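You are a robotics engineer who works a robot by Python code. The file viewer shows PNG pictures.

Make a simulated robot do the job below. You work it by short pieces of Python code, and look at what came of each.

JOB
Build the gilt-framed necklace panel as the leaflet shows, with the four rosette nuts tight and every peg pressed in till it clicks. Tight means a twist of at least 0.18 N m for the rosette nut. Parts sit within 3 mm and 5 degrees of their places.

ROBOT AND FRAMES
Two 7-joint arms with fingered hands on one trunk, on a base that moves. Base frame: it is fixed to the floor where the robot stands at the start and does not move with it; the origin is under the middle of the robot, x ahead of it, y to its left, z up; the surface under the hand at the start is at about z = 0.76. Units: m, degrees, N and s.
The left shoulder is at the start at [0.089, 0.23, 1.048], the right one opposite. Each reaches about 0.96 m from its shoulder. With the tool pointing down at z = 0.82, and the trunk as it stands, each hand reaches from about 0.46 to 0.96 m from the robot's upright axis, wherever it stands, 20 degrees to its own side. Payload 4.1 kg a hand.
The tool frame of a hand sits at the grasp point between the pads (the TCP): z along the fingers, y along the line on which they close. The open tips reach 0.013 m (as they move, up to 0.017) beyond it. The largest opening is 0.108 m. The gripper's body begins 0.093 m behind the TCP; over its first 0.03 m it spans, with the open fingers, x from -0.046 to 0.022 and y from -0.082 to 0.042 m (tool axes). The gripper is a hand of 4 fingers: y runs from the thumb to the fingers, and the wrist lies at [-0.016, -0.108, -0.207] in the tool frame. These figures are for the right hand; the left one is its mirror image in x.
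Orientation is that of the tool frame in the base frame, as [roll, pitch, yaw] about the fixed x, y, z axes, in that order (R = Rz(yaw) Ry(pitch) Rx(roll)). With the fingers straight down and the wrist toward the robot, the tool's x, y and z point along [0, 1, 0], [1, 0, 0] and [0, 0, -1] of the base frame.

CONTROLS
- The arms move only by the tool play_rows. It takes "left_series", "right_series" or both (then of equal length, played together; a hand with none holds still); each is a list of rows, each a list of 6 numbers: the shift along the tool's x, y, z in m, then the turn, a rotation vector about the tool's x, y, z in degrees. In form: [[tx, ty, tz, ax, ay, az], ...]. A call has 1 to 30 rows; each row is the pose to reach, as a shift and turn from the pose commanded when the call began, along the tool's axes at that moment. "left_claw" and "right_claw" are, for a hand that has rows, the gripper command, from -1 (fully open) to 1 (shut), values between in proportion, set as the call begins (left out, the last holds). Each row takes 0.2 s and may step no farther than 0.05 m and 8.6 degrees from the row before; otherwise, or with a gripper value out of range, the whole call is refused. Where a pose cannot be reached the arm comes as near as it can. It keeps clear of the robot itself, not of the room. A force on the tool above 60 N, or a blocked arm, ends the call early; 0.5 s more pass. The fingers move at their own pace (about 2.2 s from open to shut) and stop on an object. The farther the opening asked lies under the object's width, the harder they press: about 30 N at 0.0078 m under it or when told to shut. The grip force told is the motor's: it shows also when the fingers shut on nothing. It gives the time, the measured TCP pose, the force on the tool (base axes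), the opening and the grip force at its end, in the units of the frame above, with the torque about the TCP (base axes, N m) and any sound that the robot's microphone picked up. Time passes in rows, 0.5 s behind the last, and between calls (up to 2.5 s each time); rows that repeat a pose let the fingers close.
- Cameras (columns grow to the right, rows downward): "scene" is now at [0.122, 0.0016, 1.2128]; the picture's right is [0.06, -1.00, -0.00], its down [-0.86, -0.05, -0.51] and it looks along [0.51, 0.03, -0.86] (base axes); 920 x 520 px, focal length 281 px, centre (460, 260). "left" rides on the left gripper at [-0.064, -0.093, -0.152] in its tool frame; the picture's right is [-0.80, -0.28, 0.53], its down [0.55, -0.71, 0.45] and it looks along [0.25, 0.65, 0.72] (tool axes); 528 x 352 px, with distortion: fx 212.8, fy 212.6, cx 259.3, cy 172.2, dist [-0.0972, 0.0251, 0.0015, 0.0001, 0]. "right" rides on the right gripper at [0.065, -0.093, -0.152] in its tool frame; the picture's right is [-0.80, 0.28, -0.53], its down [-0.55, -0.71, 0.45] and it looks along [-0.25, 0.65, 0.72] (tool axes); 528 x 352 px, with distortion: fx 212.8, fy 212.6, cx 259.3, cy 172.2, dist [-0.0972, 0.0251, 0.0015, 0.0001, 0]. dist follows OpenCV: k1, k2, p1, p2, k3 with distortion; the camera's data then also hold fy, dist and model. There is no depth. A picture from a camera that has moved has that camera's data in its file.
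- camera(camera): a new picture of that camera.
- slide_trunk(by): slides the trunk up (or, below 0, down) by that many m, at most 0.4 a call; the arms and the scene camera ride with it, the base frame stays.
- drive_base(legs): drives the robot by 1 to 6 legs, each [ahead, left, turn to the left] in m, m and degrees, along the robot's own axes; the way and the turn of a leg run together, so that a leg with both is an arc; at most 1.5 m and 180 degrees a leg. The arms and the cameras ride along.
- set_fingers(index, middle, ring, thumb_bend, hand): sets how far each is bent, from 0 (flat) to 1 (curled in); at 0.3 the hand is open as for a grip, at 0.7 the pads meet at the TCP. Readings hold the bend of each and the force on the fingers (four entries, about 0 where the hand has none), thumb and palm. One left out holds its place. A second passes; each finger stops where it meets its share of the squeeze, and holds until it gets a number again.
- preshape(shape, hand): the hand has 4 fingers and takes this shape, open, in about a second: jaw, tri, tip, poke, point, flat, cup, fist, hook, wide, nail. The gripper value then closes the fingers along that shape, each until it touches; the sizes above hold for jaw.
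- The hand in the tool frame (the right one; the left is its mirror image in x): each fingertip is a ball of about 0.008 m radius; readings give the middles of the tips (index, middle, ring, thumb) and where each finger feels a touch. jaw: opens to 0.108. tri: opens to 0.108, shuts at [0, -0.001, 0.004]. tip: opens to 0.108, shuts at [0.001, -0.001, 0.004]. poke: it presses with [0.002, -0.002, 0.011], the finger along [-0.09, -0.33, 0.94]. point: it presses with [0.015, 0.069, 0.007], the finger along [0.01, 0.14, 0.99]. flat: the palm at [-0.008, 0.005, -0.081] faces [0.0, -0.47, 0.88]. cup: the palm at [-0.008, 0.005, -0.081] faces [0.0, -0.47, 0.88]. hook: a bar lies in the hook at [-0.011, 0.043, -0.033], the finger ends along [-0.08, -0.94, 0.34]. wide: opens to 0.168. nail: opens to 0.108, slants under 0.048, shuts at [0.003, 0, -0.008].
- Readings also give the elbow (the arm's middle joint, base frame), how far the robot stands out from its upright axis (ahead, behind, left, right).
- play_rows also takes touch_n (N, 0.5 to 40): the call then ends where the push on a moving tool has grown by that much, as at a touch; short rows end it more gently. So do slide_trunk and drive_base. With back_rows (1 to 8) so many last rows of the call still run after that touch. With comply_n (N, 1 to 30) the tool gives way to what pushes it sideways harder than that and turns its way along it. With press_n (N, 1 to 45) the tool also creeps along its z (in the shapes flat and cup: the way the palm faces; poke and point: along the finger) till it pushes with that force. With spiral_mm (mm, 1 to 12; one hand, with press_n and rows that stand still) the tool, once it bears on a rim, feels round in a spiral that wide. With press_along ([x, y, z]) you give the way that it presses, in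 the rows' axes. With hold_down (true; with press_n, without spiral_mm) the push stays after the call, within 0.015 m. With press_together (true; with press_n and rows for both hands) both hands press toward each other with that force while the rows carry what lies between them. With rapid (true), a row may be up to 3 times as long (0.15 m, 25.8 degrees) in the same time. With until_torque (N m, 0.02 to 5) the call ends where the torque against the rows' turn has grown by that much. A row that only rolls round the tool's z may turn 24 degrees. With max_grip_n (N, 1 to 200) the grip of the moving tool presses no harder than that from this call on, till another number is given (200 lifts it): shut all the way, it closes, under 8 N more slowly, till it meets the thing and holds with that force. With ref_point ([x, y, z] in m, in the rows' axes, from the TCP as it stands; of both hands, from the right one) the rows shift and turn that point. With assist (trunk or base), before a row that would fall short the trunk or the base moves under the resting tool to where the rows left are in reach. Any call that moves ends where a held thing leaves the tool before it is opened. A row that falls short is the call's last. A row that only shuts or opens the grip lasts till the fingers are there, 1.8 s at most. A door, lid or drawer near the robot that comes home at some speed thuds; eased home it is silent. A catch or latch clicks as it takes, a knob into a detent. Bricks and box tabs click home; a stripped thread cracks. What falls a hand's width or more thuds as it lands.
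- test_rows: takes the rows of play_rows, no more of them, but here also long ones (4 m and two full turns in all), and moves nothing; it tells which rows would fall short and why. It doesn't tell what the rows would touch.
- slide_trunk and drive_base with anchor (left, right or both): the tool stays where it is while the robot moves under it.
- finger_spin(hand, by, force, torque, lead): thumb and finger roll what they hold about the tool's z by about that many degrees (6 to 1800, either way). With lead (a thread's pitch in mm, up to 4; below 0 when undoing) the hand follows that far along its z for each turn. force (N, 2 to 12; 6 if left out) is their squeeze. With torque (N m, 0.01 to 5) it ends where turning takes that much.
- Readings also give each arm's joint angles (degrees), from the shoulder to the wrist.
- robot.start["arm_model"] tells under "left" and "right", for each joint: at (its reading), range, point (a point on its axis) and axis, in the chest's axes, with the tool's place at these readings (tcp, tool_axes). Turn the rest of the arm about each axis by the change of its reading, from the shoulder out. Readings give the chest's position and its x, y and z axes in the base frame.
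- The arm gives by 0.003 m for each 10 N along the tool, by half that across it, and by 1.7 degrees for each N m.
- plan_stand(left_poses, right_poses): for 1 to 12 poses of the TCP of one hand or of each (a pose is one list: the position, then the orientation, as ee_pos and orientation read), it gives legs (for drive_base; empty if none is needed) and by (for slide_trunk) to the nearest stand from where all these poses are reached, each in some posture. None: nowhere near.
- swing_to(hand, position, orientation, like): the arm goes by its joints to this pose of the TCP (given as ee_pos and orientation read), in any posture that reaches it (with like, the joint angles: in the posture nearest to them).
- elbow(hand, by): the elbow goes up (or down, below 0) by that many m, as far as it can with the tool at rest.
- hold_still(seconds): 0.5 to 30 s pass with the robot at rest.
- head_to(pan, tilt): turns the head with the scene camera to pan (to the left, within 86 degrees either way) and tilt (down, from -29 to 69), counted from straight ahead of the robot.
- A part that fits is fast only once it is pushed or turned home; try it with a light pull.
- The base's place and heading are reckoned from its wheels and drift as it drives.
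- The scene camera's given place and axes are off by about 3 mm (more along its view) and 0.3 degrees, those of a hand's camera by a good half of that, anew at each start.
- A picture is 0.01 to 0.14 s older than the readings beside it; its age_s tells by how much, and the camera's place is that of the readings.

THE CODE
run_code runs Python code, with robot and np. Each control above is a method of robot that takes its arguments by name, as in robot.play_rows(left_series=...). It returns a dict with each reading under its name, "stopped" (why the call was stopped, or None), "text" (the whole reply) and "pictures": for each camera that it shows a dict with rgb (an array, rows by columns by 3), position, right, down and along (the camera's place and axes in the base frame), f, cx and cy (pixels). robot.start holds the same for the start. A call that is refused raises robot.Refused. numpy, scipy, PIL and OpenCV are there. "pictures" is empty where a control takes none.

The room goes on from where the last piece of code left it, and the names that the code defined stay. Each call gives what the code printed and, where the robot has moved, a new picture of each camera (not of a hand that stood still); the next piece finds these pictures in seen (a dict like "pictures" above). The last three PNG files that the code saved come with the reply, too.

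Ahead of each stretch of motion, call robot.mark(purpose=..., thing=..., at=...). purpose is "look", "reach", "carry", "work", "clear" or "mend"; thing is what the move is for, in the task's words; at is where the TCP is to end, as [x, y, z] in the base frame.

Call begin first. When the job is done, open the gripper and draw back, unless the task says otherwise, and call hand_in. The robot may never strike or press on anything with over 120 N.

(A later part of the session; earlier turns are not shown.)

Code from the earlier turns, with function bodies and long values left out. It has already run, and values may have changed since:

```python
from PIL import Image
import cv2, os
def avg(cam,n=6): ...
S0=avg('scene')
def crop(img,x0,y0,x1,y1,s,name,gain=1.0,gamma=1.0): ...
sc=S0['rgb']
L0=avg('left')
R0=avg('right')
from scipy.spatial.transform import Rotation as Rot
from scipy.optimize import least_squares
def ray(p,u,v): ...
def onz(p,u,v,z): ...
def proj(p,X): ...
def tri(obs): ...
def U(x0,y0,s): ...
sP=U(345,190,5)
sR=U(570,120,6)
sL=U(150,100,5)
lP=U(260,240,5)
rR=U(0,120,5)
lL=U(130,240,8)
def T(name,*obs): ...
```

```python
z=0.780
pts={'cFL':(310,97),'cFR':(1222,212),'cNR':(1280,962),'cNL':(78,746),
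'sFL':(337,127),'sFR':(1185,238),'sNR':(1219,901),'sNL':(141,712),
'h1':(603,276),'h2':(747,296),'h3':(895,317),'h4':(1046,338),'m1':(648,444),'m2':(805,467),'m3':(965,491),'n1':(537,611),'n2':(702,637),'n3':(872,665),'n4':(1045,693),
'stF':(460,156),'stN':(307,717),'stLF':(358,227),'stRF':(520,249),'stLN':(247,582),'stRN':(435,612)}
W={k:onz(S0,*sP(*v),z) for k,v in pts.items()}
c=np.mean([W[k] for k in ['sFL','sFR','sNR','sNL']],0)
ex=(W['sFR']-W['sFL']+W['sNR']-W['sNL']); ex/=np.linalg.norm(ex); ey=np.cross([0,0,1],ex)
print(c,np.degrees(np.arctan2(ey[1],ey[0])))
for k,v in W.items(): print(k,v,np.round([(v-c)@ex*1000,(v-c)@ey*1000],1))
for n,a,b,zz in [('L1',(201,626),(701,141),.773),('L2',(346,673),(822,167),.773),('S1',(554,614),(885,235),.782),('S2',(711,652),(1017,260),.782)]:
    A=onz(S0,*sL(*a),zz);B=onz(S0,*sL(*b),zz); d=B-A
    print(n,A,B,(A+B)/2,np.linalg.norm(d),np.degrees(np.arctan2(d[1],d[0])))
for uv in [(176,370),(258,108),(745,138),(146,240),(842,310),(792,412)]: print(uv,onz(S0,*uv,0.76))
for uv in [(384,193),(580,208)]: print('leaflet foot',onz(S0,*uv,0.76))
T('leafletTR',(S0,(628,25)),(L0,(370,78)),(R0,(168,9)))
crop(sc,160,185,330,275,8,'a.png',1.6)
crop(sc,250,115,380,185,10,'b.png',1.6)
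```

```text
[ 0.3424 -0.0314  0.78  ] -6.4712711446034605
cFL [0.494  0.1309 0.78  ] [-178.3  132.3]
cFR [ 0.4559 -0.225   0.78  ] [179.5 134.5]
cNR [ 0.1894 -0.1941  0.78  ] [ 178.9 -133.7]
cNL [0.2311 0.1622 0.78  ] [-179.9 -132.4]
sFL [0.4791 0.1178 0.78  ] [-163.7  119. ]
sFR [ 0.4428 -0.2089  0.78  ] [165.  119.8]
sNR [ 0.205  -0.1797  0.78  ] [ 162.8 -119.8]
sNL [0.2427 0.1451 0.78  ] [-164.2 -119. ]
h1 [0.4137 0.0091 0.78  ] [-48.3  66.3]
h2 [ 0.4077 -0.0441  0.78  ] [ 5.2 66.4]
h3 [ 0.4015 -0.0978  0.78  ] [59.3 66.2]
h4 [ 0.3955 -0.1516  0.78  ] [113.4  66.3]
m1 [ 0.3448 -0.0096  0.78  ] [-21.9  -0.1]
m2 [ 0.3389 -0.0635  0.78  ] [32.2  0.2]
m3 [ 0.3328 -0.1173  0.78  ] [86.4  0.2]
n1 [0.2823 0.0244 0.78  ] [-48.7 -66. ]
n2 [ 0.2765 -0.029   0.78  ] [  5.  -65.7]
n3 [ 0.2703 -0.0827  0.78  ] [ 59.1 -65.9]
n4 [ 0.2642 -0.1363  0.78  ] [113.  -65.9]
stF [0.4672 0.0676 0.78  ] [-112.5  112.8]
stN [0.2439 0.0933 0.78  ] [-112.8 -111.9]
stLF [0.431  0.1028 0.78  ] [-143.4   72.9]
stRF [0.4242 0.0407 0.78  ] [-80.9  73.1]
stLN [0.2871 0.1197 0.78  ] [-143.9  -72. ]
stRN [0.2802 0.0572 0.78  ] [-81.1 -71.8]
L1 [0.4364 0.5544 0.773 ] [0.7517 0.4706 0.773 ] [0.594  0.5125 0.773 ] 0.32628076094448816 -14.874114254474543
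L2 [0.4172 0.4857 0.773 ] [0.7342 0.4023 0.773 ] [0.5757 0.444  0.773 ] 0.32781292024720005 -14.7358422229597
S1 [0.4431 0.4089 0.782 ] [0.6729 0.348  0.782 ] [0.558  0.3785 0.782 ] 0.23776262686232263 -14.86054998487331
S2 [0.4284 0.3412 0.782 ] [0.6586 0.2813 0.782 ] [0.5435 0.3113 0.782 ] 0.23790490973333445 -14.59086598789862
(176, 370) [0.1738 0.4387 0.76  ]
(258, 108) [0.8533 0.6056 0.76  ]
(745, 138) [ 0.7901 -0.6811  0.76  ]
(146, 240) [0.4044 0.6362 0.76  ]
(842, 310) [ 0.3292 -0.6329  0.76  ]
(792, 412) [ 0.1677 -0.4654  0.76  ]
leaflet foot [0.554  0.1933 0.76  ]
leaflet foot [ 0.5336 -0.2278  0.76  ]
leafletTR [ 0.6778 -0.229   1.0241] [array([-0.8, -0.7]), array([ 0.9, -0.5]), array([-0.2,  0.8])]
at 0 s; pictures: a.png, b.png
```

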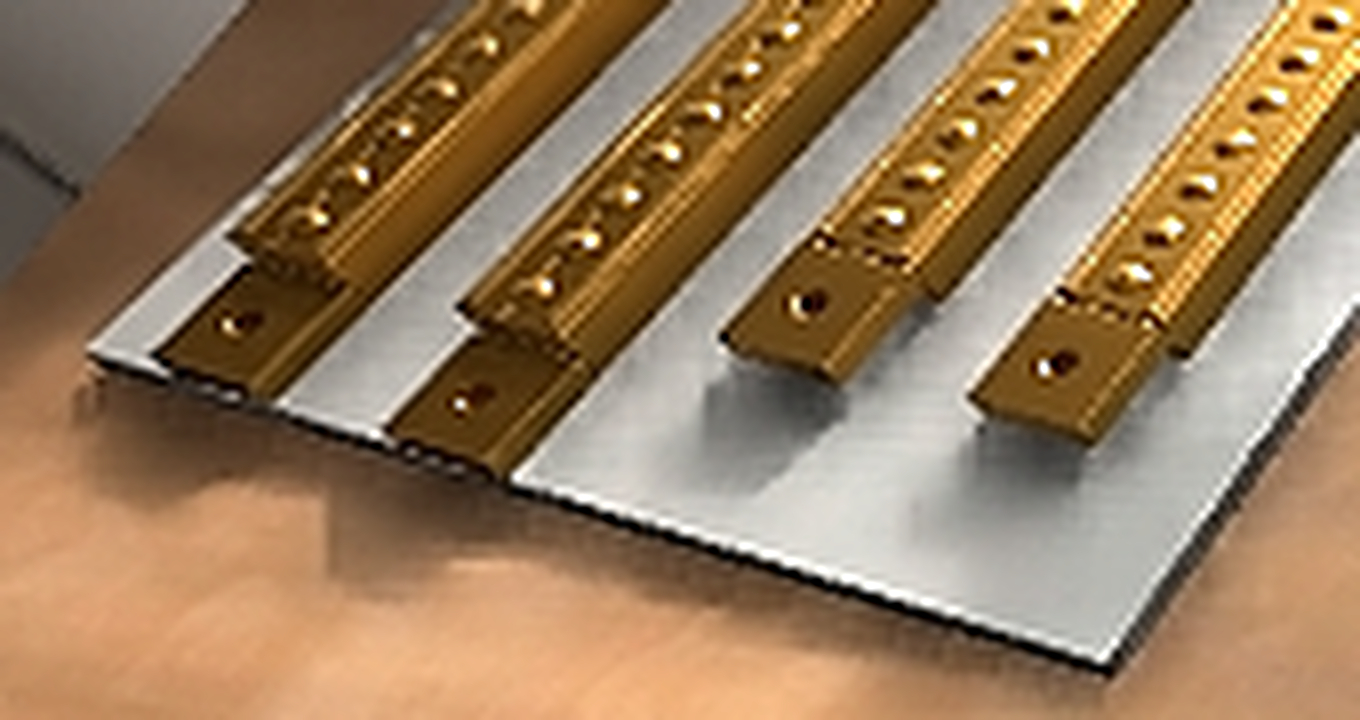

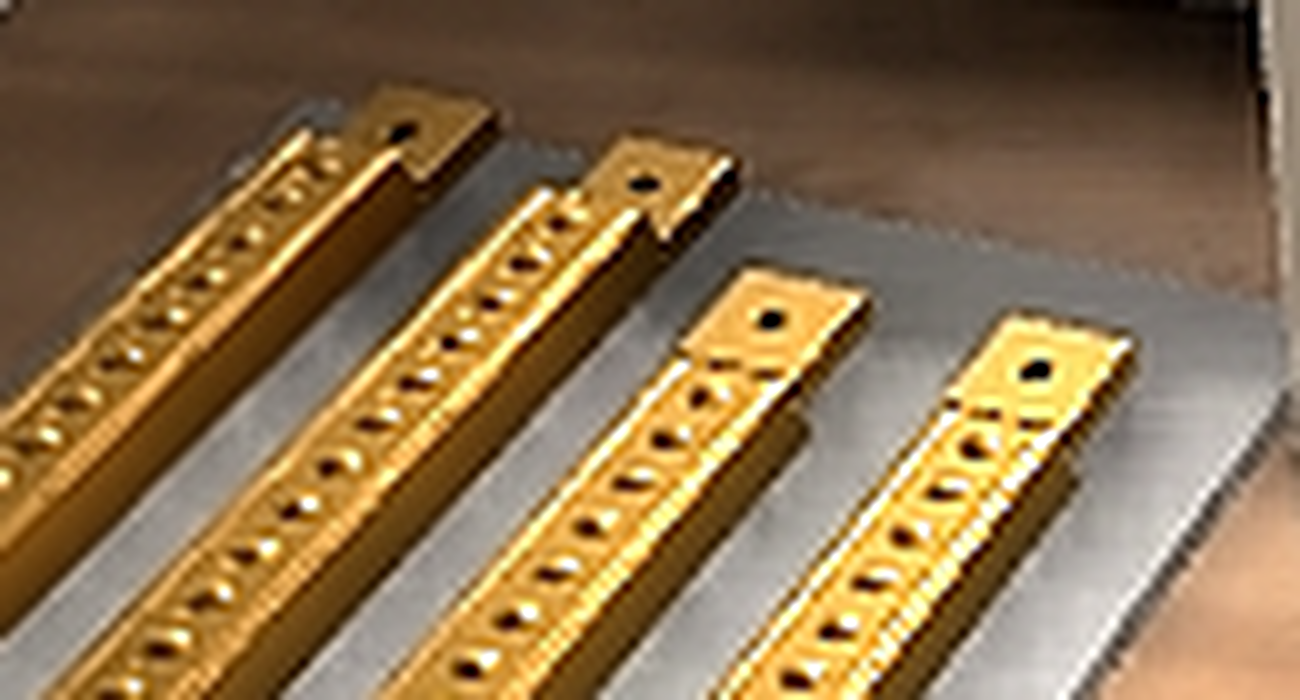

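```python
AM=robot.start['arm_model']
def fk(hand,q,full=False):
    m=AM[hand]; Rm=np.eye(3); t=np.zeros(3); ptsj=[]
    for i in range(7):
        a=np.array(m['axis'][i]); a=a/np.linalg.norm(a); p=np.array(m['point'][i])
        ptsj.append(Rm@p+t)
        Ri=Rot.from_rotvec(a*np.radians(q[i]-m['at'][i])).as_matrix()
        t=Rm@(p-Ri@p)+t; Rm=Rm@Ri
    P_=Rm@np.array(m['tcp'])+t; Rt=Rm@np.array(m['tool_axes']).T
    return (P_,Rt,np.array(ptsj)) if full else (P_,Rt)
def Rdown(h,tilt=0,roll=0):
    # h: heading (deg) of tool y in the base frame; tool z down
    R=Rot.from_euler('xyz',[180,0,90+h],degrees=True).as_matrix()
    return R@Rot.from_euler('xy',[tilt,roll],degrees=True).as_matrix()
def eul(R): return Rot.from_matrix(R).as_euler('xyz',degrees=True).tolist()
rng=np.random.default_rng(0)
def ik(hand,P_,R,chest,seeds=6,q0=None):
    m=AM[hand]; lo,hi=np.array(m['range']).T; mid=(lo+hi)/2; half=(hi-lo)/2
    best=None
    Pc=np.array(P_)-chest
    def f(q):
        p,r=fk(hand,q)
        return np.r_[(p-Pc)*1000,Rot.from_matrix(r@R.T).as_rotvec()*300,1.0*((q-mid)/half)**5]
    for s in range(seeds):
        x0=np.array(q0 if q0 is not None else m['at']) if s==0 else lo+(hi-lo)*rng.uniform(.2,.8,7)
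        r=least_squares(f,np.clip(x0,lo+.1,hi-.1),bounds=(lo,hi),max_nfev=60)
        if best is None or r.cost<best.cost: best=r
    e=f(best.x)
    return best.x,np.linalg.norm(e[:3]),np.min(np.minimum(best.x-lo,hi-best.x))
print(Rdown(0))
st=robot.start
for h in ['left','right']:
    p,r=fk(h,st[h+'_joint angles']); print(np.array(st['chest axes']).T@p+st['chest position'],st[h+'_ee_pos'])
def pose(p,h): return list(map(float,p))+eul(Rdown(h))
Lp=[pose([.594,.512,.78],-104.8),pose([.594,.512,.78],75.2),pose([.461,-.045,.79],-6.5),pose([.223,-.018,.79],-6.5),pose([.361,.132,.79],-96.5),pose([.324,-.195,.79],-96.5)]
Rp=[pose([.556,-.30,.785],86),pose([.355,.08,.785],83.5),pose([.69,-.52,.78],0),pose([.40,-.45,.78],0),pose([.205,-.18,.80],30),pose([.243,.145,.80],60),pose([.479,.118,.80],30),pose([.63,-.48,.81],0)]
for nm,a in [('all',dict(left_poses=Lp,right_poses=Rp)),('L',dict(left_poses=Lp)),('L-1',dict(left_poses=Lp[:1]+Lp[2:])),('R',dict(right_poses=Rp))]:
    try:
        r=robot.plan_stand(**a); print(nm,r['text'])
    except Exception as e: print(nm,e)
```

```text
[[ 0.  1.  0.]
 [ 1. -0. -0.]
 [ 0.  0. -1.]]
[ 0.5438 -0.0416  1.0934] [0.5473, -0.0435, 1.0903]
[ 0.5091 -0.4265  1.0157] [0.5118, -0.4273, 1.0127]
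all legs: [[0.075, 0.075, 0.0]]
by: 0.3
L legs: [[-0.075, 0.225, 0.0], [0.0, 0.0, -15.0]]
by: 0.0
L-1 legs: [[-0.075, 0.225, 0.0], [0.0, 0.0, -15.0]]
by: 0.0
R legs: [[0.075, -0.075, 0.0]]
by: 0.3
at 0 s; pictures: scene
```

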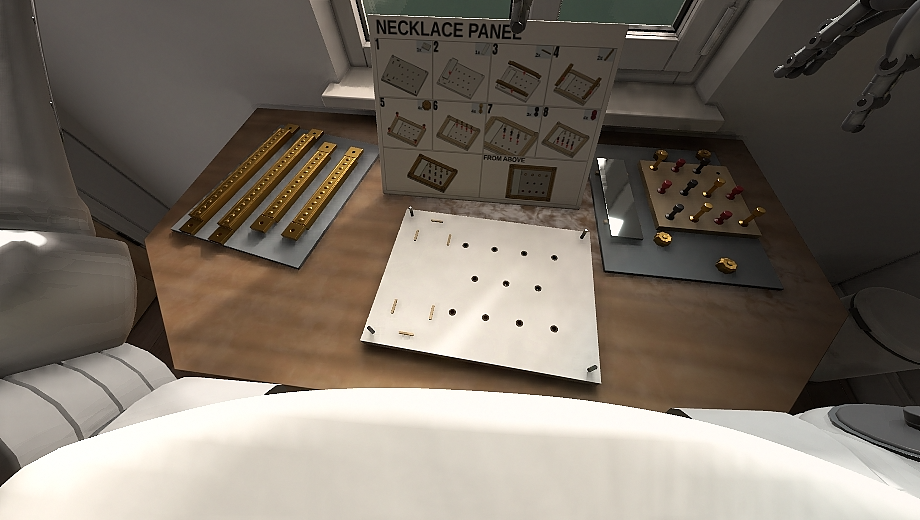

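```python
import time
_M={}
for h in ['left','right']:
    m=AM[h]; A=np.array(m['axis']); A/=np.linalg.norm(A,axis=1)[:,None]
    _M[h]=dict(A=A,P=np.array(m['point']),at=np.array(m['at']),lo=np.array(m['range'])[:,0],hi=np.array(m['range'])[:,1],tcp=np.array(m['tcp']),R=np.array(m['tool_axes']).T,
      K=[np.array([[0,-a[2],a[1]],[a[2],0,-a[0]],[-a[1],a[0],0]]) for a in A])
def fkj(h,q):
    m=_M[h]; Rm=np.eye(3); t=np.zeros(3); ps=np.zeros((7,3)); ax=np.zeros((7,3)); th=np.radians(q-m['at'])
    for i in range(7):
        p=m['P'][i]; ps[i]=Rm@p+t; ax[i]=Rm@m['A'][i]; K=m['K'][i]
        Ri=np.eye(3)+np.sin(th[i])*K+(1-np.cos(th[i]))*K@K
        t=Rm@(p-Ri@p)+t; Rm=Rm@Ri
    P_=Rm@m['tcp']+t
    return P_,Rm@m['R'],ps,np.vstack([np.cross(ax,P_-ps).T,ax.T*0.3])
def rv(R): return cv2.Rodrigues(R)[0].ravel()
def ik2(h,P_,R,chest,q0,it=40,yaw=0):
    m=_M[h]; q=np.array(q0,float); Rz=Rot.from_euler('z',yaw,degrees=True).as_matrix()
    Pc=Rz.T@(np.array(P_)-chest); R=Rz.T@R; mid=(m['lo']+m['hi'])/2; half=(m['hi']-m['lo'])/2
    for i in range(it):
        p,r,ps,J=fkj(h,q); e=np.r_[Pc-p,0.3*rv(R@r.T)]
        n=np.linalg.norm(e); es=e*min(1,0.12/max(n,1e-9))
        Jp=J.T@np.linalg.inv(J@J.T+1e-4*np.eye(6))
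        g=-((q-mid)/half)**5*0.25*(i<it-6)
        dq=Jp@es+(np.eye(7)-Jp@J)@g
        q=np.clip(q+np.degrees(np.clip(dq,-.4,.4)),m['lo'],m['hi'])
    p,r,ps,J=fkj(h,q); e=np.r_[Pc-p,0.3*rv(R@r.T)]
    return q,np.linalg.norm(e),np.min(np.minimum(q-m['lo'],m['hi']-q)),(Rz@ps.T).T+chest
def bestik(h,P_,R,chest,yaw=0):
    seeds={'right':[[29.6,82.5,9.6,129.1,82.1,-97.5,45.3],[50,40,20,100,60,-70,40],[70,60,40,100,100,-80,80]],'left':[[29.6,82.5,-9.6,129.1,-82.1,97.5,-45.3],[50,40,-20,100,-60,70,-40],[70,60,-40,100,-100,80,-80]]}[h]
    rs=[ik2(h,P_,R,chest,s,yaw=yaw) for s in seeds]
    return max(rs,key=lambda r:r[2] if r[1]<2e-3 else -r[1]*1000)
TL=[('L1a',[.594,.512,.78],-104.8),('L1b',[.594,.512,.78],75.2),('far',[.461,-.045,.79],-6.5),('near',[.223,-.018,.79],-6.5),('sl',[.361,.132,.79],-96.5),('sr',[.324,-.195,.79],-96.5)]
TR=[('mir',[.556,-.30,.785],86),('mirP',[.355,.08,.785],83.5),('nut4',[.69,-.52,.78],0),('nut2',[.40,-.45,.78],0),('NR',[.205,-.18,.80],30),('NL',[.243,.145,.80],60),('FL',[.479,.118,.80],30),('n1',[.28,.02,.81],30)]
t0=time.time()
for dx in [0,-.08,-.15,-.22]:
  for dz in [0,.1,.2,.3]:
    ch=np.array([.0044+dx,-.0016,1.0188+dz]); s=''
    for h,TT in [('left',TL),('right',TR)]:
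        for n,p,hd in TT:
            q,e,mg,ps=bestik(h,p,Rdown(hd),ch); s+=f' {n}:{mg if e<2e-3 else -e*1000:4.0f}'
    print(dx,dz,s)
print(time.time()-t0)
```

```text
0 0  L1a:  19 L1b:  30 far:  25 near:   1 sl:  14 sr:   8 mir:  32 mirP:   0 nut4:  51 nut2: -19 NR:-506 NL: -50 FL:  15 n1:-221
0 0.1  L1a:  23 L1b:  37 far:  28 near:   7 sl:  20 sr:  32 mir:  36 mirP:   7 nut4:  56 nut2:   4 NR:-309 NL:   3 FL:  23 n1:  -5
0 0.2  L1a:  17 L1b:  38 far:  23 near:   6 sl:  29 sr:  27 mir:  44 mirP:  18 nut4:  65 nut2:  15 NR: -79 NL:  17 FL:  33 n1:   8
0 0.3  L1a: -83 L1b:  36 far:  14 near:   9 sl:  42 sr:  26 mir:  50 mirP:  32 nut4:  60 nut2:  29 NR:  10 NL:  30 FL:  36 n1:  22
-0.08 0  L1a: -49 L1b:  35 far:  36 near:   4 sl:  28 sr:   7 mir:  36 mirP:  12 nut4:  52 nut2:   8 NR:-482 NL:   1 FL:  28 n1:-121
-0.08 0.1  L1a: -93 L1b:  41 far:  35 near:   9 sl:  33 sr:  16 mir:  40 mirP:  18 nut4:  59 nut2:  14 NR:-224 NL:   9 FL:  34 n1: -20
-0.08 0.2  L1a:-235 L1b:  45 far:  25 near:  18 sl:  42 sr:  25 mir:  43 mirP:  28 nut4:  52 nut2:  24 NR: -59 NL:  21 FL:  41 n1:  12
-0.08 0.3  L1a:-362 L1b:  43 far:  17 near:  14 sl:  55 sr:  28 mir:  46 mirP:  40 nut4:  -3 nut2:  38 NR:  11 NL:  34 FL:  35 n1:  26
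-0.15 0  L1a:-294 L1b:  38 far:  48 near:  10 sl:  41 sr:  15 mir:  32 mirP:  24 nut4:  43 nut2:  18 NR:-276 NL:   9 FL:  40 n1: -28
-0.15 0.1  L1a:-271 L1b:  45 far:  38 near:  14 sl:  46 sr:  23 mir:  36 mirP:  29 nut4:  30 nut2:  24 NR:-146 NL:  15 FL:  45 n1:   4
-0.15 0.2  L1a:-429 L1b:  34 far:  29 near:  22 sl:  55 sr:  30 mir:  39 mirP:  38 nut4: -36 nut2:  34 NR:  -9 NL:  26 FL:  39 n1:  17
-0.15 0.3  L1a:-601 L1b: -59 far:  23 near:  12 sl:  62 sr:  27 mir:  -3 mirP:  44 nut4:-179 nut2:  48 NR:  15 NL:  37 FL:  33 n1:  32
-0.22 0  L1a:-424 L1b:  19 far:  52 near:  19 sl:  53 sr:  26 mir:  26 mirP:  37 nut4:-122 nut2:  30 NR:-133 NL:  18 FL:  46 n1:   7
-0.22 0.1  L1a:-606 L1b: -17 far:  44 near:  22 sl:  55 sr:  33 mir:  19 mirP:  42 nut4: -88 nut2:  35 NR: -55 NL:  24 FL:  41 n1:  14
-0.22 0.2  L1a:-576 L1b:-142 far:  37 near:  20 sl:  57 sr:  29 mir: -38 mirP:  47 nut4:-184 nut2:  46 NR:   6 NL:  34 FL:  35 n1:  25
-0.22 0.3  L1a:-742 L1b:-313 far:  33 near:  11 sl:  58 sr:  23 mir:-222 mirP:  41 nut4:-187 nut2:  59 NR:  21 NL:  37 FL:  28 n1:  38
18.83363676071167
at 0 s; pictures: none, as the robot has not moved
```

```python
TR2=[('mir',[.556,-.30,.785]),('nut4',[.69,-.52,.78]),('nut2',[.40,-.45,.78]),('NR',[.205,-.18,.80]),('NL',[.243,.145,.80]),('FL',[.479,.118,.80]),('FR',[.443,-.209,.80]),('n1',[.28,.02,.81]),('n4',[.264,-.136,.81]),('h1',[.41,.01,.81]),('peg',[.56,-.45,.81])]
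hs=[-30,0,20,40,60,85,110]
for dx,dz in [(0,.2),(-.1,.15),(-.12,.1)]:
    ch=np.array([.0044+dx,-.0016,1.0188+dz]); print(dx,dz,hs)
    for n,p in TR2:
        s=''
        for hd in hs:
            q,e,mg,ps=bestik('right',p,Rdown(hd),ch); s+=f' {mg if e<2e-3 else -e*1000:5.0f}'
        print(f'{n:5s}',s)
```

```text
0 0.2 [-30, 0, 20, 40, 60, 85, 110]
mir       26    27    27    30    35    44    37
nut4      54    65    63    53    33  -157  -278
nut2      14    15    17    22    27    34    36
NR         2   -39   -66   -93  -123  -118   -91
NL         0    11    17    22    17    15    16
FL         8    16    29    33    33    37    43
FR        17     9     8     9    12    17    24
n1        10    17    11     6     2     2     5
n4         6   -14   -56   -84   -96   -78   -44
h1         7    16    17    13    13    16    21
peg       31    32    35    41    48    37    27
-0.1 0.15 [-30, 0, 20, 40, 60, 85, 110]
mir       31    38    39    44    50    41    29
nut4      56    52    37   -52   -58  -164  -280
nut2      20    21    24    30    36    39    30
NR         0   -73  -114  -132  -119   -77   -31
NL       -11     9    11    17    16    17    21
FL        17    26    37    41    43    45    41
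FR        14    16    16    18    23    30    39
n1         2    11     8     5     4     7    13
n4         9    -9   -54   -70   -58   -17     4
h1        11    18    20    20    21    27    35
peg       41    45    49    54    44    30    17
-0.12 0.1 [-30, 0, 20, 40, 60, 85, 110]
mir       30    37    39    44    50    38    26
nut4      54    50    31   -79  -147  -185  -210
nut2      17    19    23    29    36    37    27
NR       -21   -92  -161  -185  -156   -96   -40
NL       -13    15    13    13    12    15    20
FL        21    28    38    41    43    46    42
FR        14    14    15    18    22    31    37
n1         0     1     2     1     2     6    12
n4         4   -27   -99  -106   -80   -27     4
h1        16    18    18    18    21    27    36
peg       40    45    49    51    41    27    12
at 0 s; pictures: none, as the robot has not moved
```

```python
def rect(p,O,a,b,ra,rb,res,gain=1.0,gamma=1.0,interp=cv2.INTER_CUBIC):
    # image of plane O+a*s+b*t ; columns s, rows t (top = max t)
    s=np.arange(ra[0],ra[1],res); t=np.arange(rb[1],rb[0],-res)
    X=np.array(O)+s[None,:,None]*np.array(a)+t[:,None,None]*np.array(b)
    uv=proj(p,X).astype(np.float32)
    im=cv2.remap(p['rgb'],uv[...,0],uv[...,1],interp).astype(np.float32)
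    return np.clip(255*(np.clip(im*gain,0,255)/255)**gamma,0,255).astype(np.uint8)
ims=[]
for n,a,b,zz in [('L1',(201,626),(701,141),.7695),('L2',(346,673),(822,167),.7695),('S1',(554,614),(885,235),.778),('S2',(711,652),(1017,260),.778)]:
    A=onz(S0,*sL(*a),zz);B=onz(S0,*sL(*b),zz); d=(B-A)/np.linalg.norm(B-A); l=np.cross([0,0,1],d); C=(A+B)/2; C[2]=.7615
    im=rect(S0,C-0.015*l,d,[0,0,1],(-.2,.2),(-.015,.045),.00028,1.8,.8)
    for zz2 in [0,.008,.016]:
        r=int((.045-zz2)/.00028); im[r,::12]=(0,255,255)
    ims.append(im); print(np.linalg.norm(B-A))
Image.fromarray(np.vstack(ims)).save('a.png')
crop(R0['rgb'],0,0,170,190,7,'b.png',1.4)
crop(L0['rgb'],230,90,440,290,6,'c.png',1.6)
```

```text
0.32887735635900783
0.33042170883488814
0.239970264994749
0.2401138689694842
at 0 s; pictures: a.png, b.png, c.png
```

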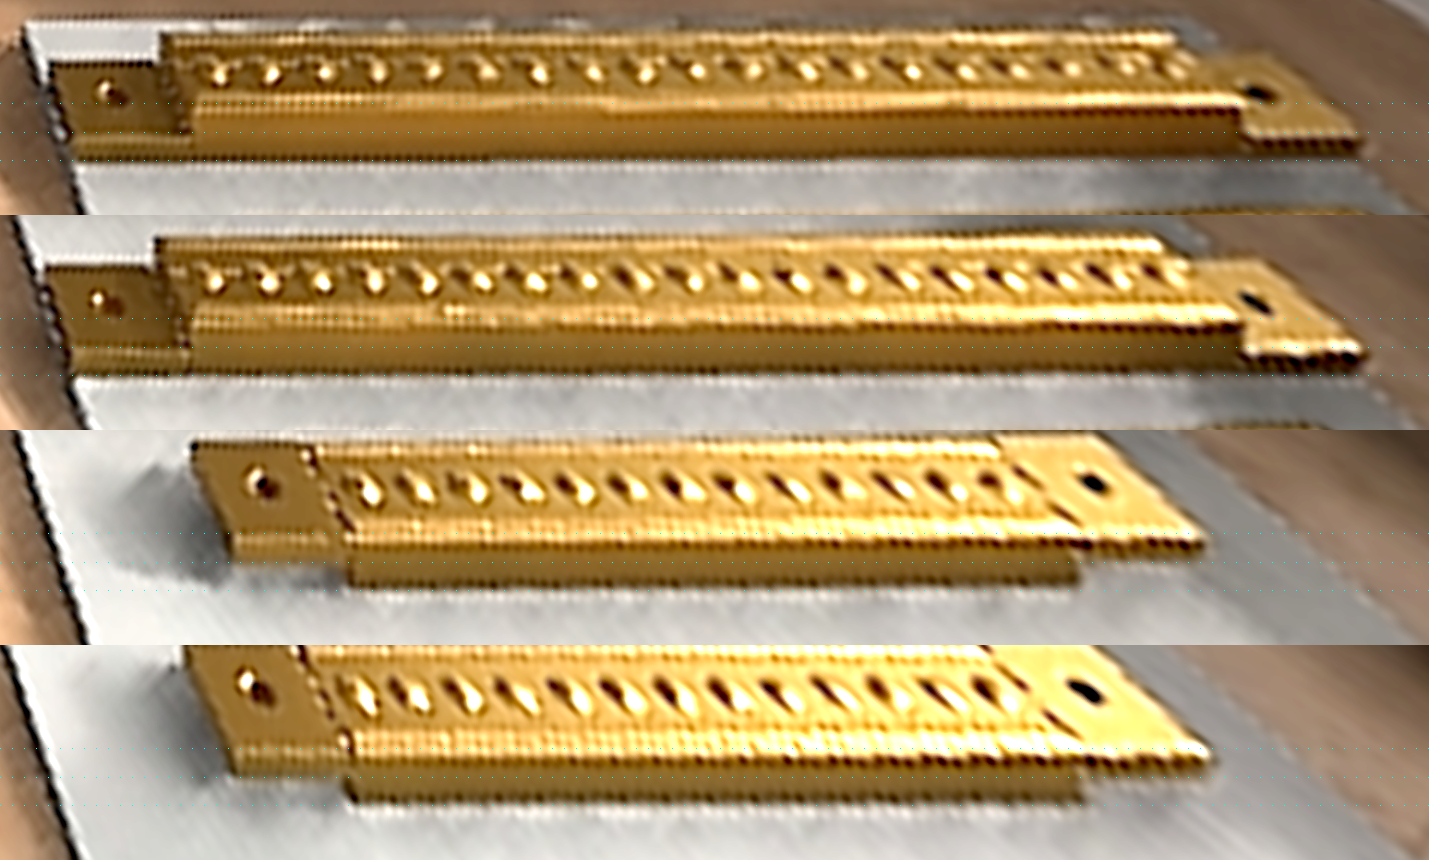

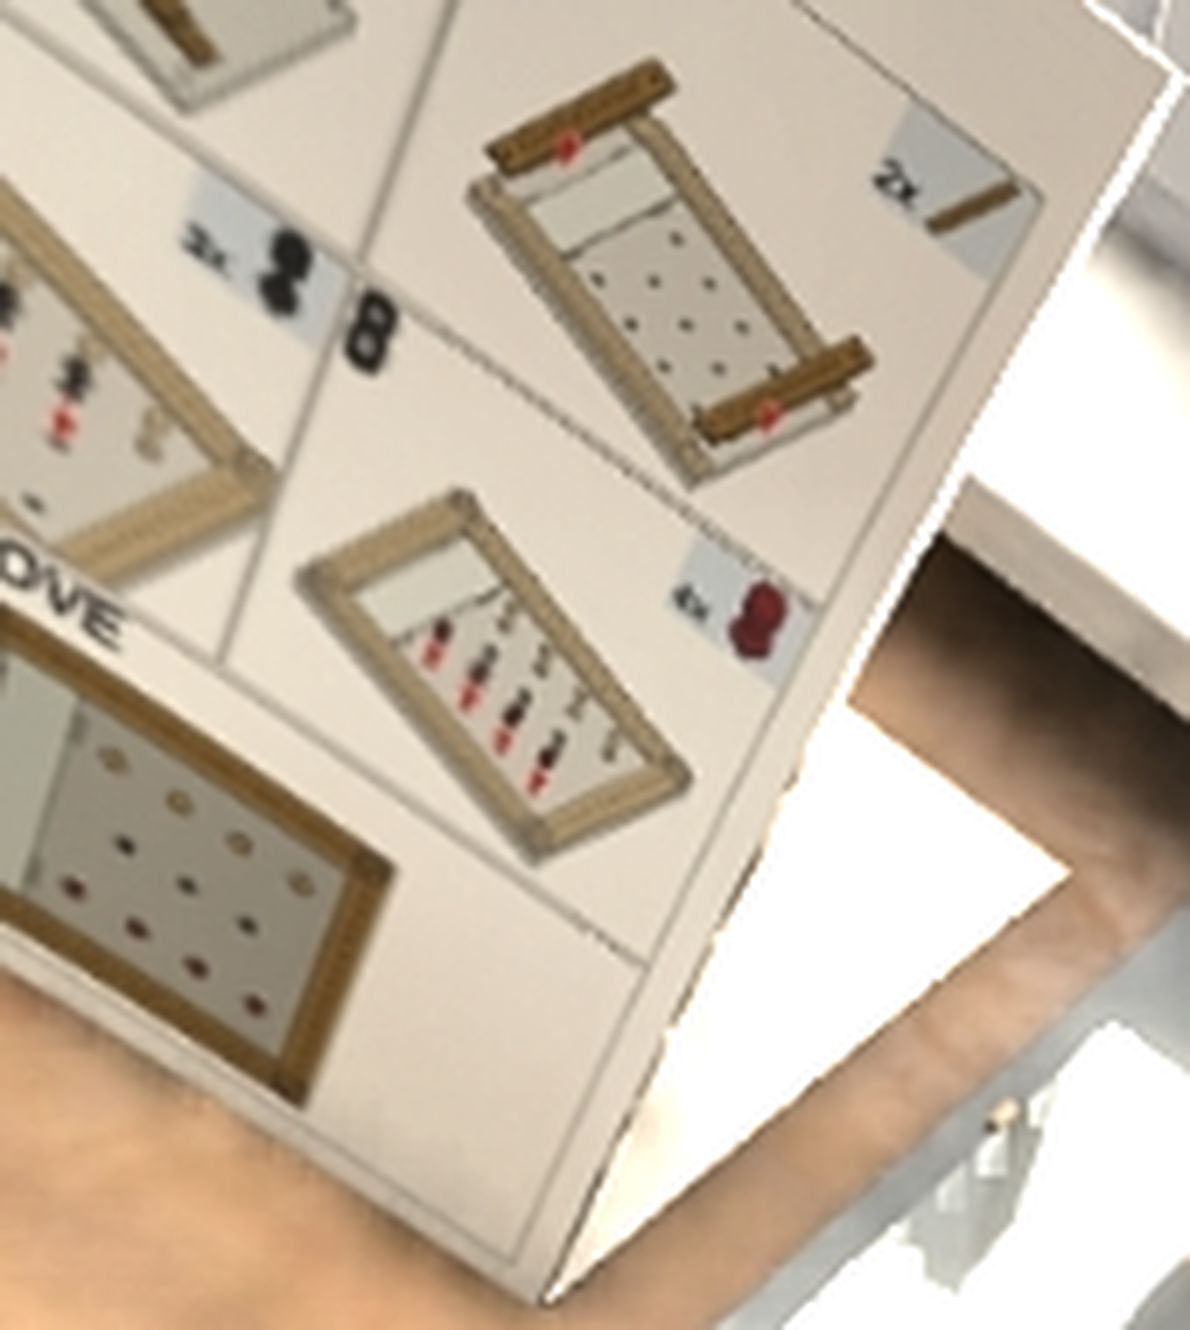

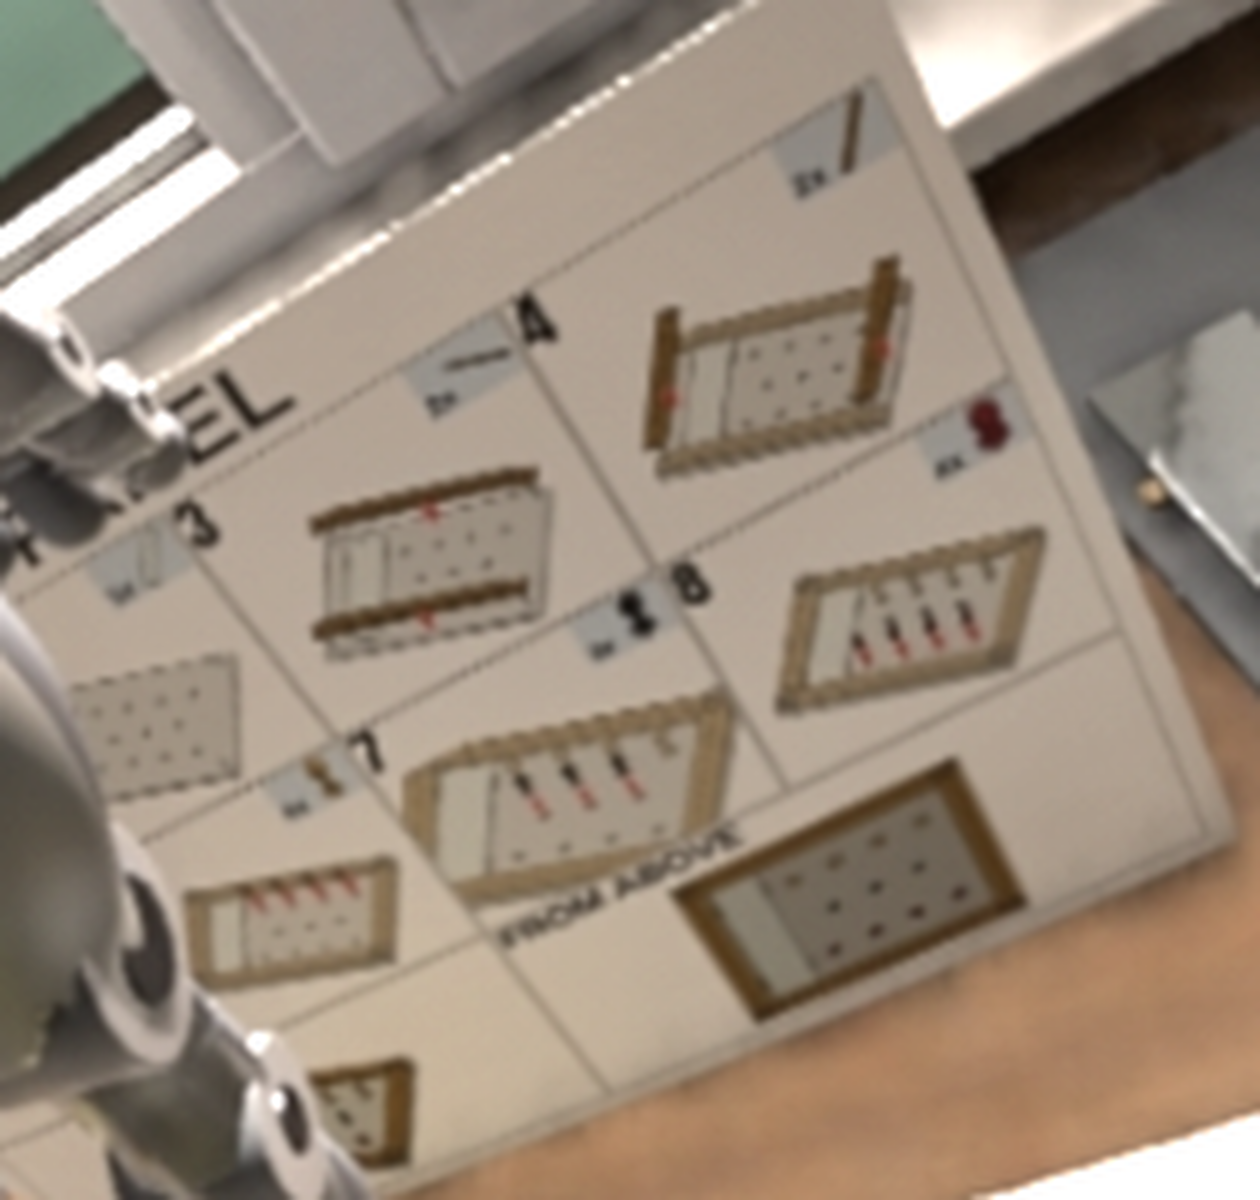

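```python
TL=[('L2a',[.576,.444,.78],-104.8),('L1b',[.594,.512,.78],75.2),('S1',[.558,.378,.78],-104.8),('far',[.461,-.045,.79],-6.5),('near',[.223,-.018,.79],-6.5),('sl',[.361,.132,.79],-96.5),('sr',[.324,-.195,.79],-96.5)]
TRa=[('mir',[.556,-.30,.785],86),('mirP',[.355,.08,.785],83.5)]
for dx,dy,dz in [(-.08,0,.1),(-.08,0,.15),(-.1,.05,.1),(-.12,.08,.1),(-.15,.1,.05),(-.06,0,.2)]:
    ch=np.array([.0044+dx,-.0016+dy,1.0188+dz]); s=''
    for h,TT in [('left',TL),('right',TRa)]:
        for n,p,hd in TT:
            q,e,mg,ps=bestik(h,p,Rdown(hd),ch); s+=f' {n}:{mg if e<2e-3 else -e*1000:4.0f}'
    print(dx,dy,dz,s)
hs=[-45,-20,0,20,40,60,85]
for dx,dy,dz in [(-.08,0,.27),(-.1,-.15,.2),(-.15,-.2,.12)]:
    ch=np.array([.0044+dx,-.0016+dy,1.0188+dz]); print(dx,dy,dz,hs)
    for n,p in TR2[1:]:
        s=''
        for hd in hs:
            q,e,mg,ps=bestik('right',p,Rdown(hd),ch); s+=f' {mg if e<2e-3 else -e*1000:5.0f}'
        print(f'{n:5s}',s)
```

```text
-0.08 0 0.1  L2a:  22 L1b:  41 S1:  31 far:  35 near:   9 sl:  33 sr:  16 mir:  40 mirP:  18
-0.08 0 0.15  L2a:  15 L1b:  45 S1:  33 far:  30 near:  13 sl:  37 sr:  21 mir:  42 mirP:  22
-0.1 0.05 0.1  L2a:  24 L1b:  39 S1:  33 far:  39 near:  18 sl:  36 sr:  17 mir:  36 mirP:  16
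-0.12 0.08 0.1  L2a:  22 L1b:  39 S1:  33 far:  40 near:  24 sl:  35 sr:  18 mir:  33 mirP:  18
-0.15 0.1 0.05  L2a:   4 L1b:  36 S1:  29 far:  39 near:  27 sl:  35 sr:  19 mir:  28 mirP:  18
-0.06 0 0.2  L2a:  16 L1b:  43 S1:  36 far:  24 near:  16 sl:  39 sr:  24 mir:  44 mirP:  25
-0.08 0 0.27 [-45, -20, 0, 20, 40, 60, 85]
nut4      36    41    35   -29  -129  -119  -200
nut2      36    33    33    36    40    46    43
NR        18    13     9     7     5     4     5
NL         1     9    16    23    32    30    30
FL        10    20    31    35    38    40    40
FR        22    31    30    28    29    33    39
n1         9    19    26    23    20    18    19
n4        20    18    13    10     8     8    10
h1        10    20    28    34    32    32    36
peg       40    52    54    56    61    49    34
-0.1 -0.15 0.2 [-45, -20, 0, 20, 40, 60, 85]
nut4      43    57    63    59    46   -18  -105
nut2      17    21    19    19    22    26    34
NR         9    18    13     7     3     1     1
NL       -80    -5     5    11    16    20    22
FL      -104     6    13    19    22    24    23
FR        10    14    26    27    27    29    35
n1       -14     7     9    17    27    27    28
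n4         2    10    19    14    10     8    10
h1        12    14    21    32    38    40    41
peg       23    39    41    43    47    53    42
-0.15 -0.2 0.12 [-45, -20, 0, 20, 40, 60, 85]
nut4      40    52    60    55    39   -29  -191
nut2      11    16    16    17    20    24    33
NR       -19     2     8     4     0    -6     2
NL      -115   -28     4     9    14    18    20
FL      -106   -79     6    13    17    18    13
FR        16    19    27    29    30    33    40
n1         4    18    21    27    31    31    34
n4       -38    12    10     9     9    10    13
h1        16    23    28    32    35    37    36
peg       23    35    42    44    48    51    39
at 0 s; pictures: none, as the robot has not moved
```

```python
def chk(off,TLs,TRs):
    off=np.array(off)
    for key,TT in [('left_poses',TLs),('right_poses',TRs)]:
        s=''
        for n,p,hd in TT:
            r=robot.plan_stand(**{key:[pose(np.array(p)-off,hd)]})
            s+=f" {n}:{'ok' if (r.get('legs')==[] and not r.get('by')) else r['text'].replace(chr(10),' ')}"
        print(s)
TLh=TL+[(n+'^',[p[0],p[1],p[2]+.07],h) for n,p,h in TL]
chk([-.10,.04,.12],TLh,TRa+[(n+'^',[p[0],p[1],p[2]+.07],h) for n,p,h in TRa])
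TRb=[('nut4',[.69,-.52,.78],0),('nut3',[.70,-.42,.78],0),('nut2',[.40,-.45,.78],0),('NR',[.205,-.18,.80],-20),('NR',[.205,-.18,.86],-20),('NR',[.205,-.18,.86],38),('NL',[.243,.145,.80],38),('NL',[.243,.145,.86],38),('FL',[.479,.118,.80],38),('FR',[.443,-.209,.80],38),('n1',[.28,.02,.86],20),('n4',[.264,-.136,.86],0)]
chk([-.10,.04,.27],[],TRb)
chk([-.14,-.12,.22],[],TRb)
```

```text
L2a:legs: [[0.075, 0.075, 0.0], [0.0, 0.0, -15.0]] by: 0.0 L1b:legs: [] by: -0.1 S1:legs: [[0.075, 0.075, 0.0]] by: 0.0 far:ok near:ok sl:ok sr:ok L2a^:legs: [[0.075, 0.15, 0.0]] by: 0.0 L1b^:legs: [] by: -0.1 S1^:legs: [[0.075, 0.075, 0.0]] by: 0.0 far^:ok near^:ok sl^:ok sr^:ok
 mir:legs: [[0.075, 0.0, 0.0]] by: 0.0 mirP:ok mir^:legs: [[0.075, 0.0, 0.0]] by: 0.0 mirP^:ok

 nut4:legs: [[0.075, -0.225, 0.0], [0.0, 0.0, 15.0]] by: 0.0 nut3:legs: [[0.075, -0.15, 0.0], [0.0, 0.0, 15.0]] by: 0.0 nut2:ok NR:ok NR:ok NR:ok NL:ok NL:ok FL:ok FR:ok n1:ok n4:ok

 nut4:legs: [[0.075, -0.075, 0.0], [0.0, 0.0, 15.0]] by: 0.0 nut3:legs: [[0.075, 0.0, 0.0], [0.0, 0.0, 15.0]] by: 0.0 nut2:ok NR:ok NR:ok NR:ok NL:ok NL:ok FL:legs: [[0.075, 0.075, 0.0]] by: 0.0 FR:ok n1:ok n4:ok
at 0 s; pictures: scene
```

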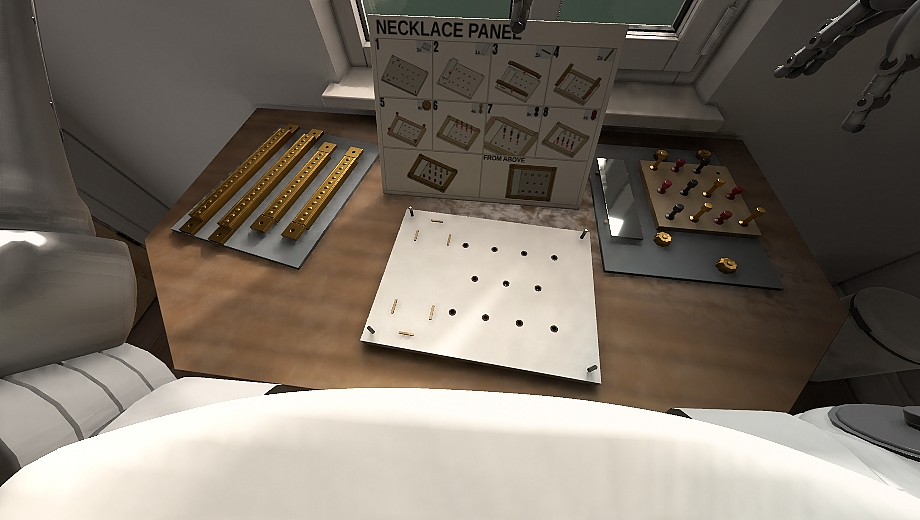

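```python
ST=dict(robot.start)
def upd(r):
    for k,v in r.items():
        if k not in('pictures',): ST[k]=v
    return r
def cur(h): return np.array(ST[h+'_ee_pos'],float),Rot.from_euler('xyz',ST[h+'_orientation'],degrees=True).as_matrix()
def torow(p0,R0_,p,R): return [float(x) for x in np.r_[R0_.T@(np.array(p)-p0),np.degrees(Rot.from_matrix(R0_.T@R).as_rotvec())]]
def trow(h,poses):
    p0,R0_=cur(h)
    return robot.test_rows(**{h+'_series':[torow(p0,R0_,p,R) for p,R in poses]})
off=np.array([-.10,.04,.12])
print(trow('right',[(np.array([.556,-.30,.9])-off,Rdown(86)),(np.array([.556,-.30,.785])-off,Rdown(86))])['text'])
print(trow('left',[(np.array([.45,.3,1.0])-off,Rdown(-60)),(np.array([.576,.444,.88])-off,Rdown(-104.8)),(np.array([.576,.444,.78])-off,Rdown(-104.8))])['text'])
print(trow('left',[(np.array([.45,.3,1.0])-off,Rdown(30)),(np.array([.594,.512,.88])-off,Rdown(75.2)),(np.array([.594,.512,.78])-off,Rdown(75.2))])['text'])
for h,p,hd in [('right',[.556,-.30,.785],86),('left',[.576,.444,.78],-104.8),('left',[.594,.512,.78],75.2)]:
    q,e,mg,ps=bestik(h,p,Rdown(hd),np.array([.0044,-.0016,1.0188])+off); print(q,np.linalg.norm(ps[5]-ps[1]))
```

```text
every row is in reach
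right fingertips at the last pose, as now bent (base frame): [[0.651, -0.279, 0.661], [0.67, -0.28, 0.661], [0.688, -0.281, 0.665], [0.658, -0.402, 0.663]]
left hand would fall short: row 1, 2, 3 (row 1: joint 7 at its end (1 is at the shoulder); short by 0.092 m and 16.0 degrees; another posture of the arm reaches the last pose; with assist the robot looks for a place from which the rows are in reach)
left fingertips at the last pose, as now bent (base frame): [[0.651, 0.347, 0.657], [0.669, 0.342, 0.657], [0.687, 0.337, 0.661], [0.698, 0.461, 0.658]]
every row is in reach
left fingertips at the last pose, as now bent (base frame): [[0.718, 0.529, 0.656], [0.7, 0.535, 0.656], [0.683, 0.539, 0.66], [0.671, 0.415, 0.659]]
[ 44.5486  54.4755 -36.9205  79.4471 100.6331 -77.6363 -64.6712] 0.6352295172825192
[ 62.1869  48.074  -76.2674  23.3603 -49.2601  91.8084  55.5021] 0.7033098205006522
[  75.5444   59.9389  -94.6636   66.6221 -115.932    73.6413  -72.1414] 0.5992630787934171
at 0 s; pictures: scene
```

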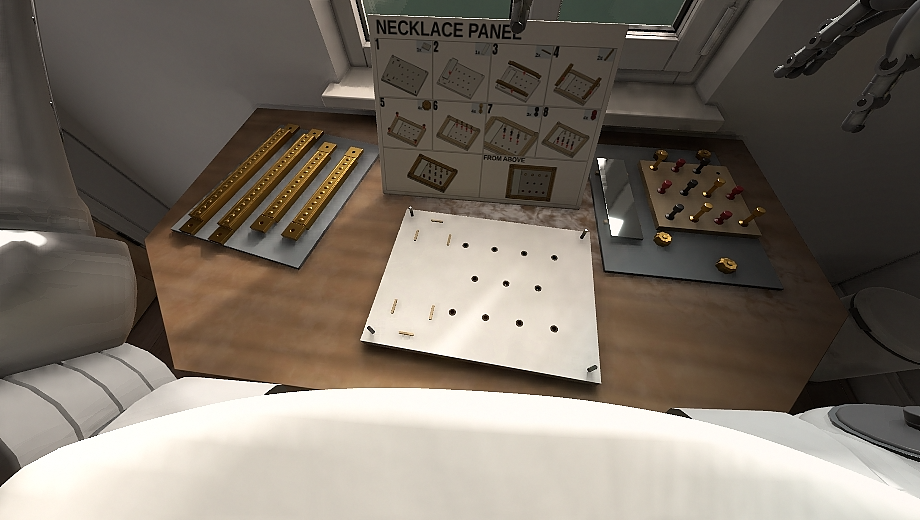

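```python
for dx,dy,dz in [(-.06,.08,.1),(-.07,.10,.12),(-.08,.12,.1),(-.05,.08,.14)]:
    ch=np.array([.0044+dx,-.0016+dy,1.0188+dz]); s=''
    for h,TT in [('left',TL),('right',TRa)]:
        for n,p,hd in TT:
            q,e,mg,ps=bestik(h,p,Rdown(hd),ch); s+=f' {n}:{mg if e<2e-3 else -e*1000:4.0f}({q[3]:.0f})'
    print(dx,dy,dz,s)
chk([-.07,.10,.12],TLh,TRa+[(n+'^',[p[0],p[1],p[2]+.07],h) for n,p,h in TRa])
ch=np.array([.0044-.07,-.0016+.1,1.0188+.12])
for n,p,hd in TL:
    q,e,mg,ps=bestik('left',p,Rdown(hd),ch); print(n,q.round(0),ps[3].round(2))
```

```text
-0.06 0.08 0.1  L2a:  33(52) L1b:  36(80) S1:  39(64) far:  38(96) near:  16(123) sl:  28(113) sr:  12(84) mir:  36(87) mirP:   8(136)
-0.07 0.1 0.12  L2a:  34(49) L1b:  37(77) S1:  40(61) far:  34(90) near:  15(118) sl:  29(109) sr:  14(78) mir:  35(80) mirP:  10(134)
-0.08 0.12 0.1  L2a:  34(50) L1b:  35(77) S1:  40(61) far:  33(87) near:  16(115) sl:  27(107) sr:  13(73) mir:  33(76) mirP:   9(135)
-0.05 0.08 0.14  L2a:  35(51) L1b:  38(80) S1:  41(63) far:  35(95) near:  12(120) sl:  31(112) sr:  15(83) mir:  38(86) mirP:  10(134)
 L2a:legs: [[0.075, 0.075, 0.0]] by: 0.0 L1b:ok S1:legs: [[0.075, 0.0, 0.0]] by: 0.0 far:ok near:legs: [] by: 0.1 sl:ok sr:ok L2a^:legs: [[0.075, 0.0, 0.0]] by: 0.0 L1b^:ok S1^:legs: [[0.075, 0.0, 0.0]] by: 0.0 far^:ok near^:legs: [[-0.075, 0.0, 0.0]] by: 0.0 sl^:ok sr^:ok
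 mir:legs: [[0.075, 0.0, 0.0]] by: 0.0 mirP:ok mir^:legs: [[0.075, 0.0, 0.0]] by: 0.0 mirP^:ok
L2a [ 58.  55. -71.  49. -53.  81.  70.] [0.3  0.59 1.06]
L1b [  78.   59.  -98.   77. -116.   78.  -61.] [0.32 0.58 1.16]
S1 [ 57.  55. -69.  61. -57.  75.  80.] [0.29 0.59 1.05]
far [  98.   11. -101.   90. -124.   67.  -73.] [0.4  0.25 1.19]
near [ 113.   -8. -103.  118. -120.   81.  -29.] [0.33 0.11 1.23]
sl [  40.   40.  -48.  109. -101.   70.  143.] [0.26 0.54 0.93]
sr [  54.   -5.  -54.   78. -123.   71.  158.] [0.31 0.23 0.92]
at 0 s; pictures: scene
```

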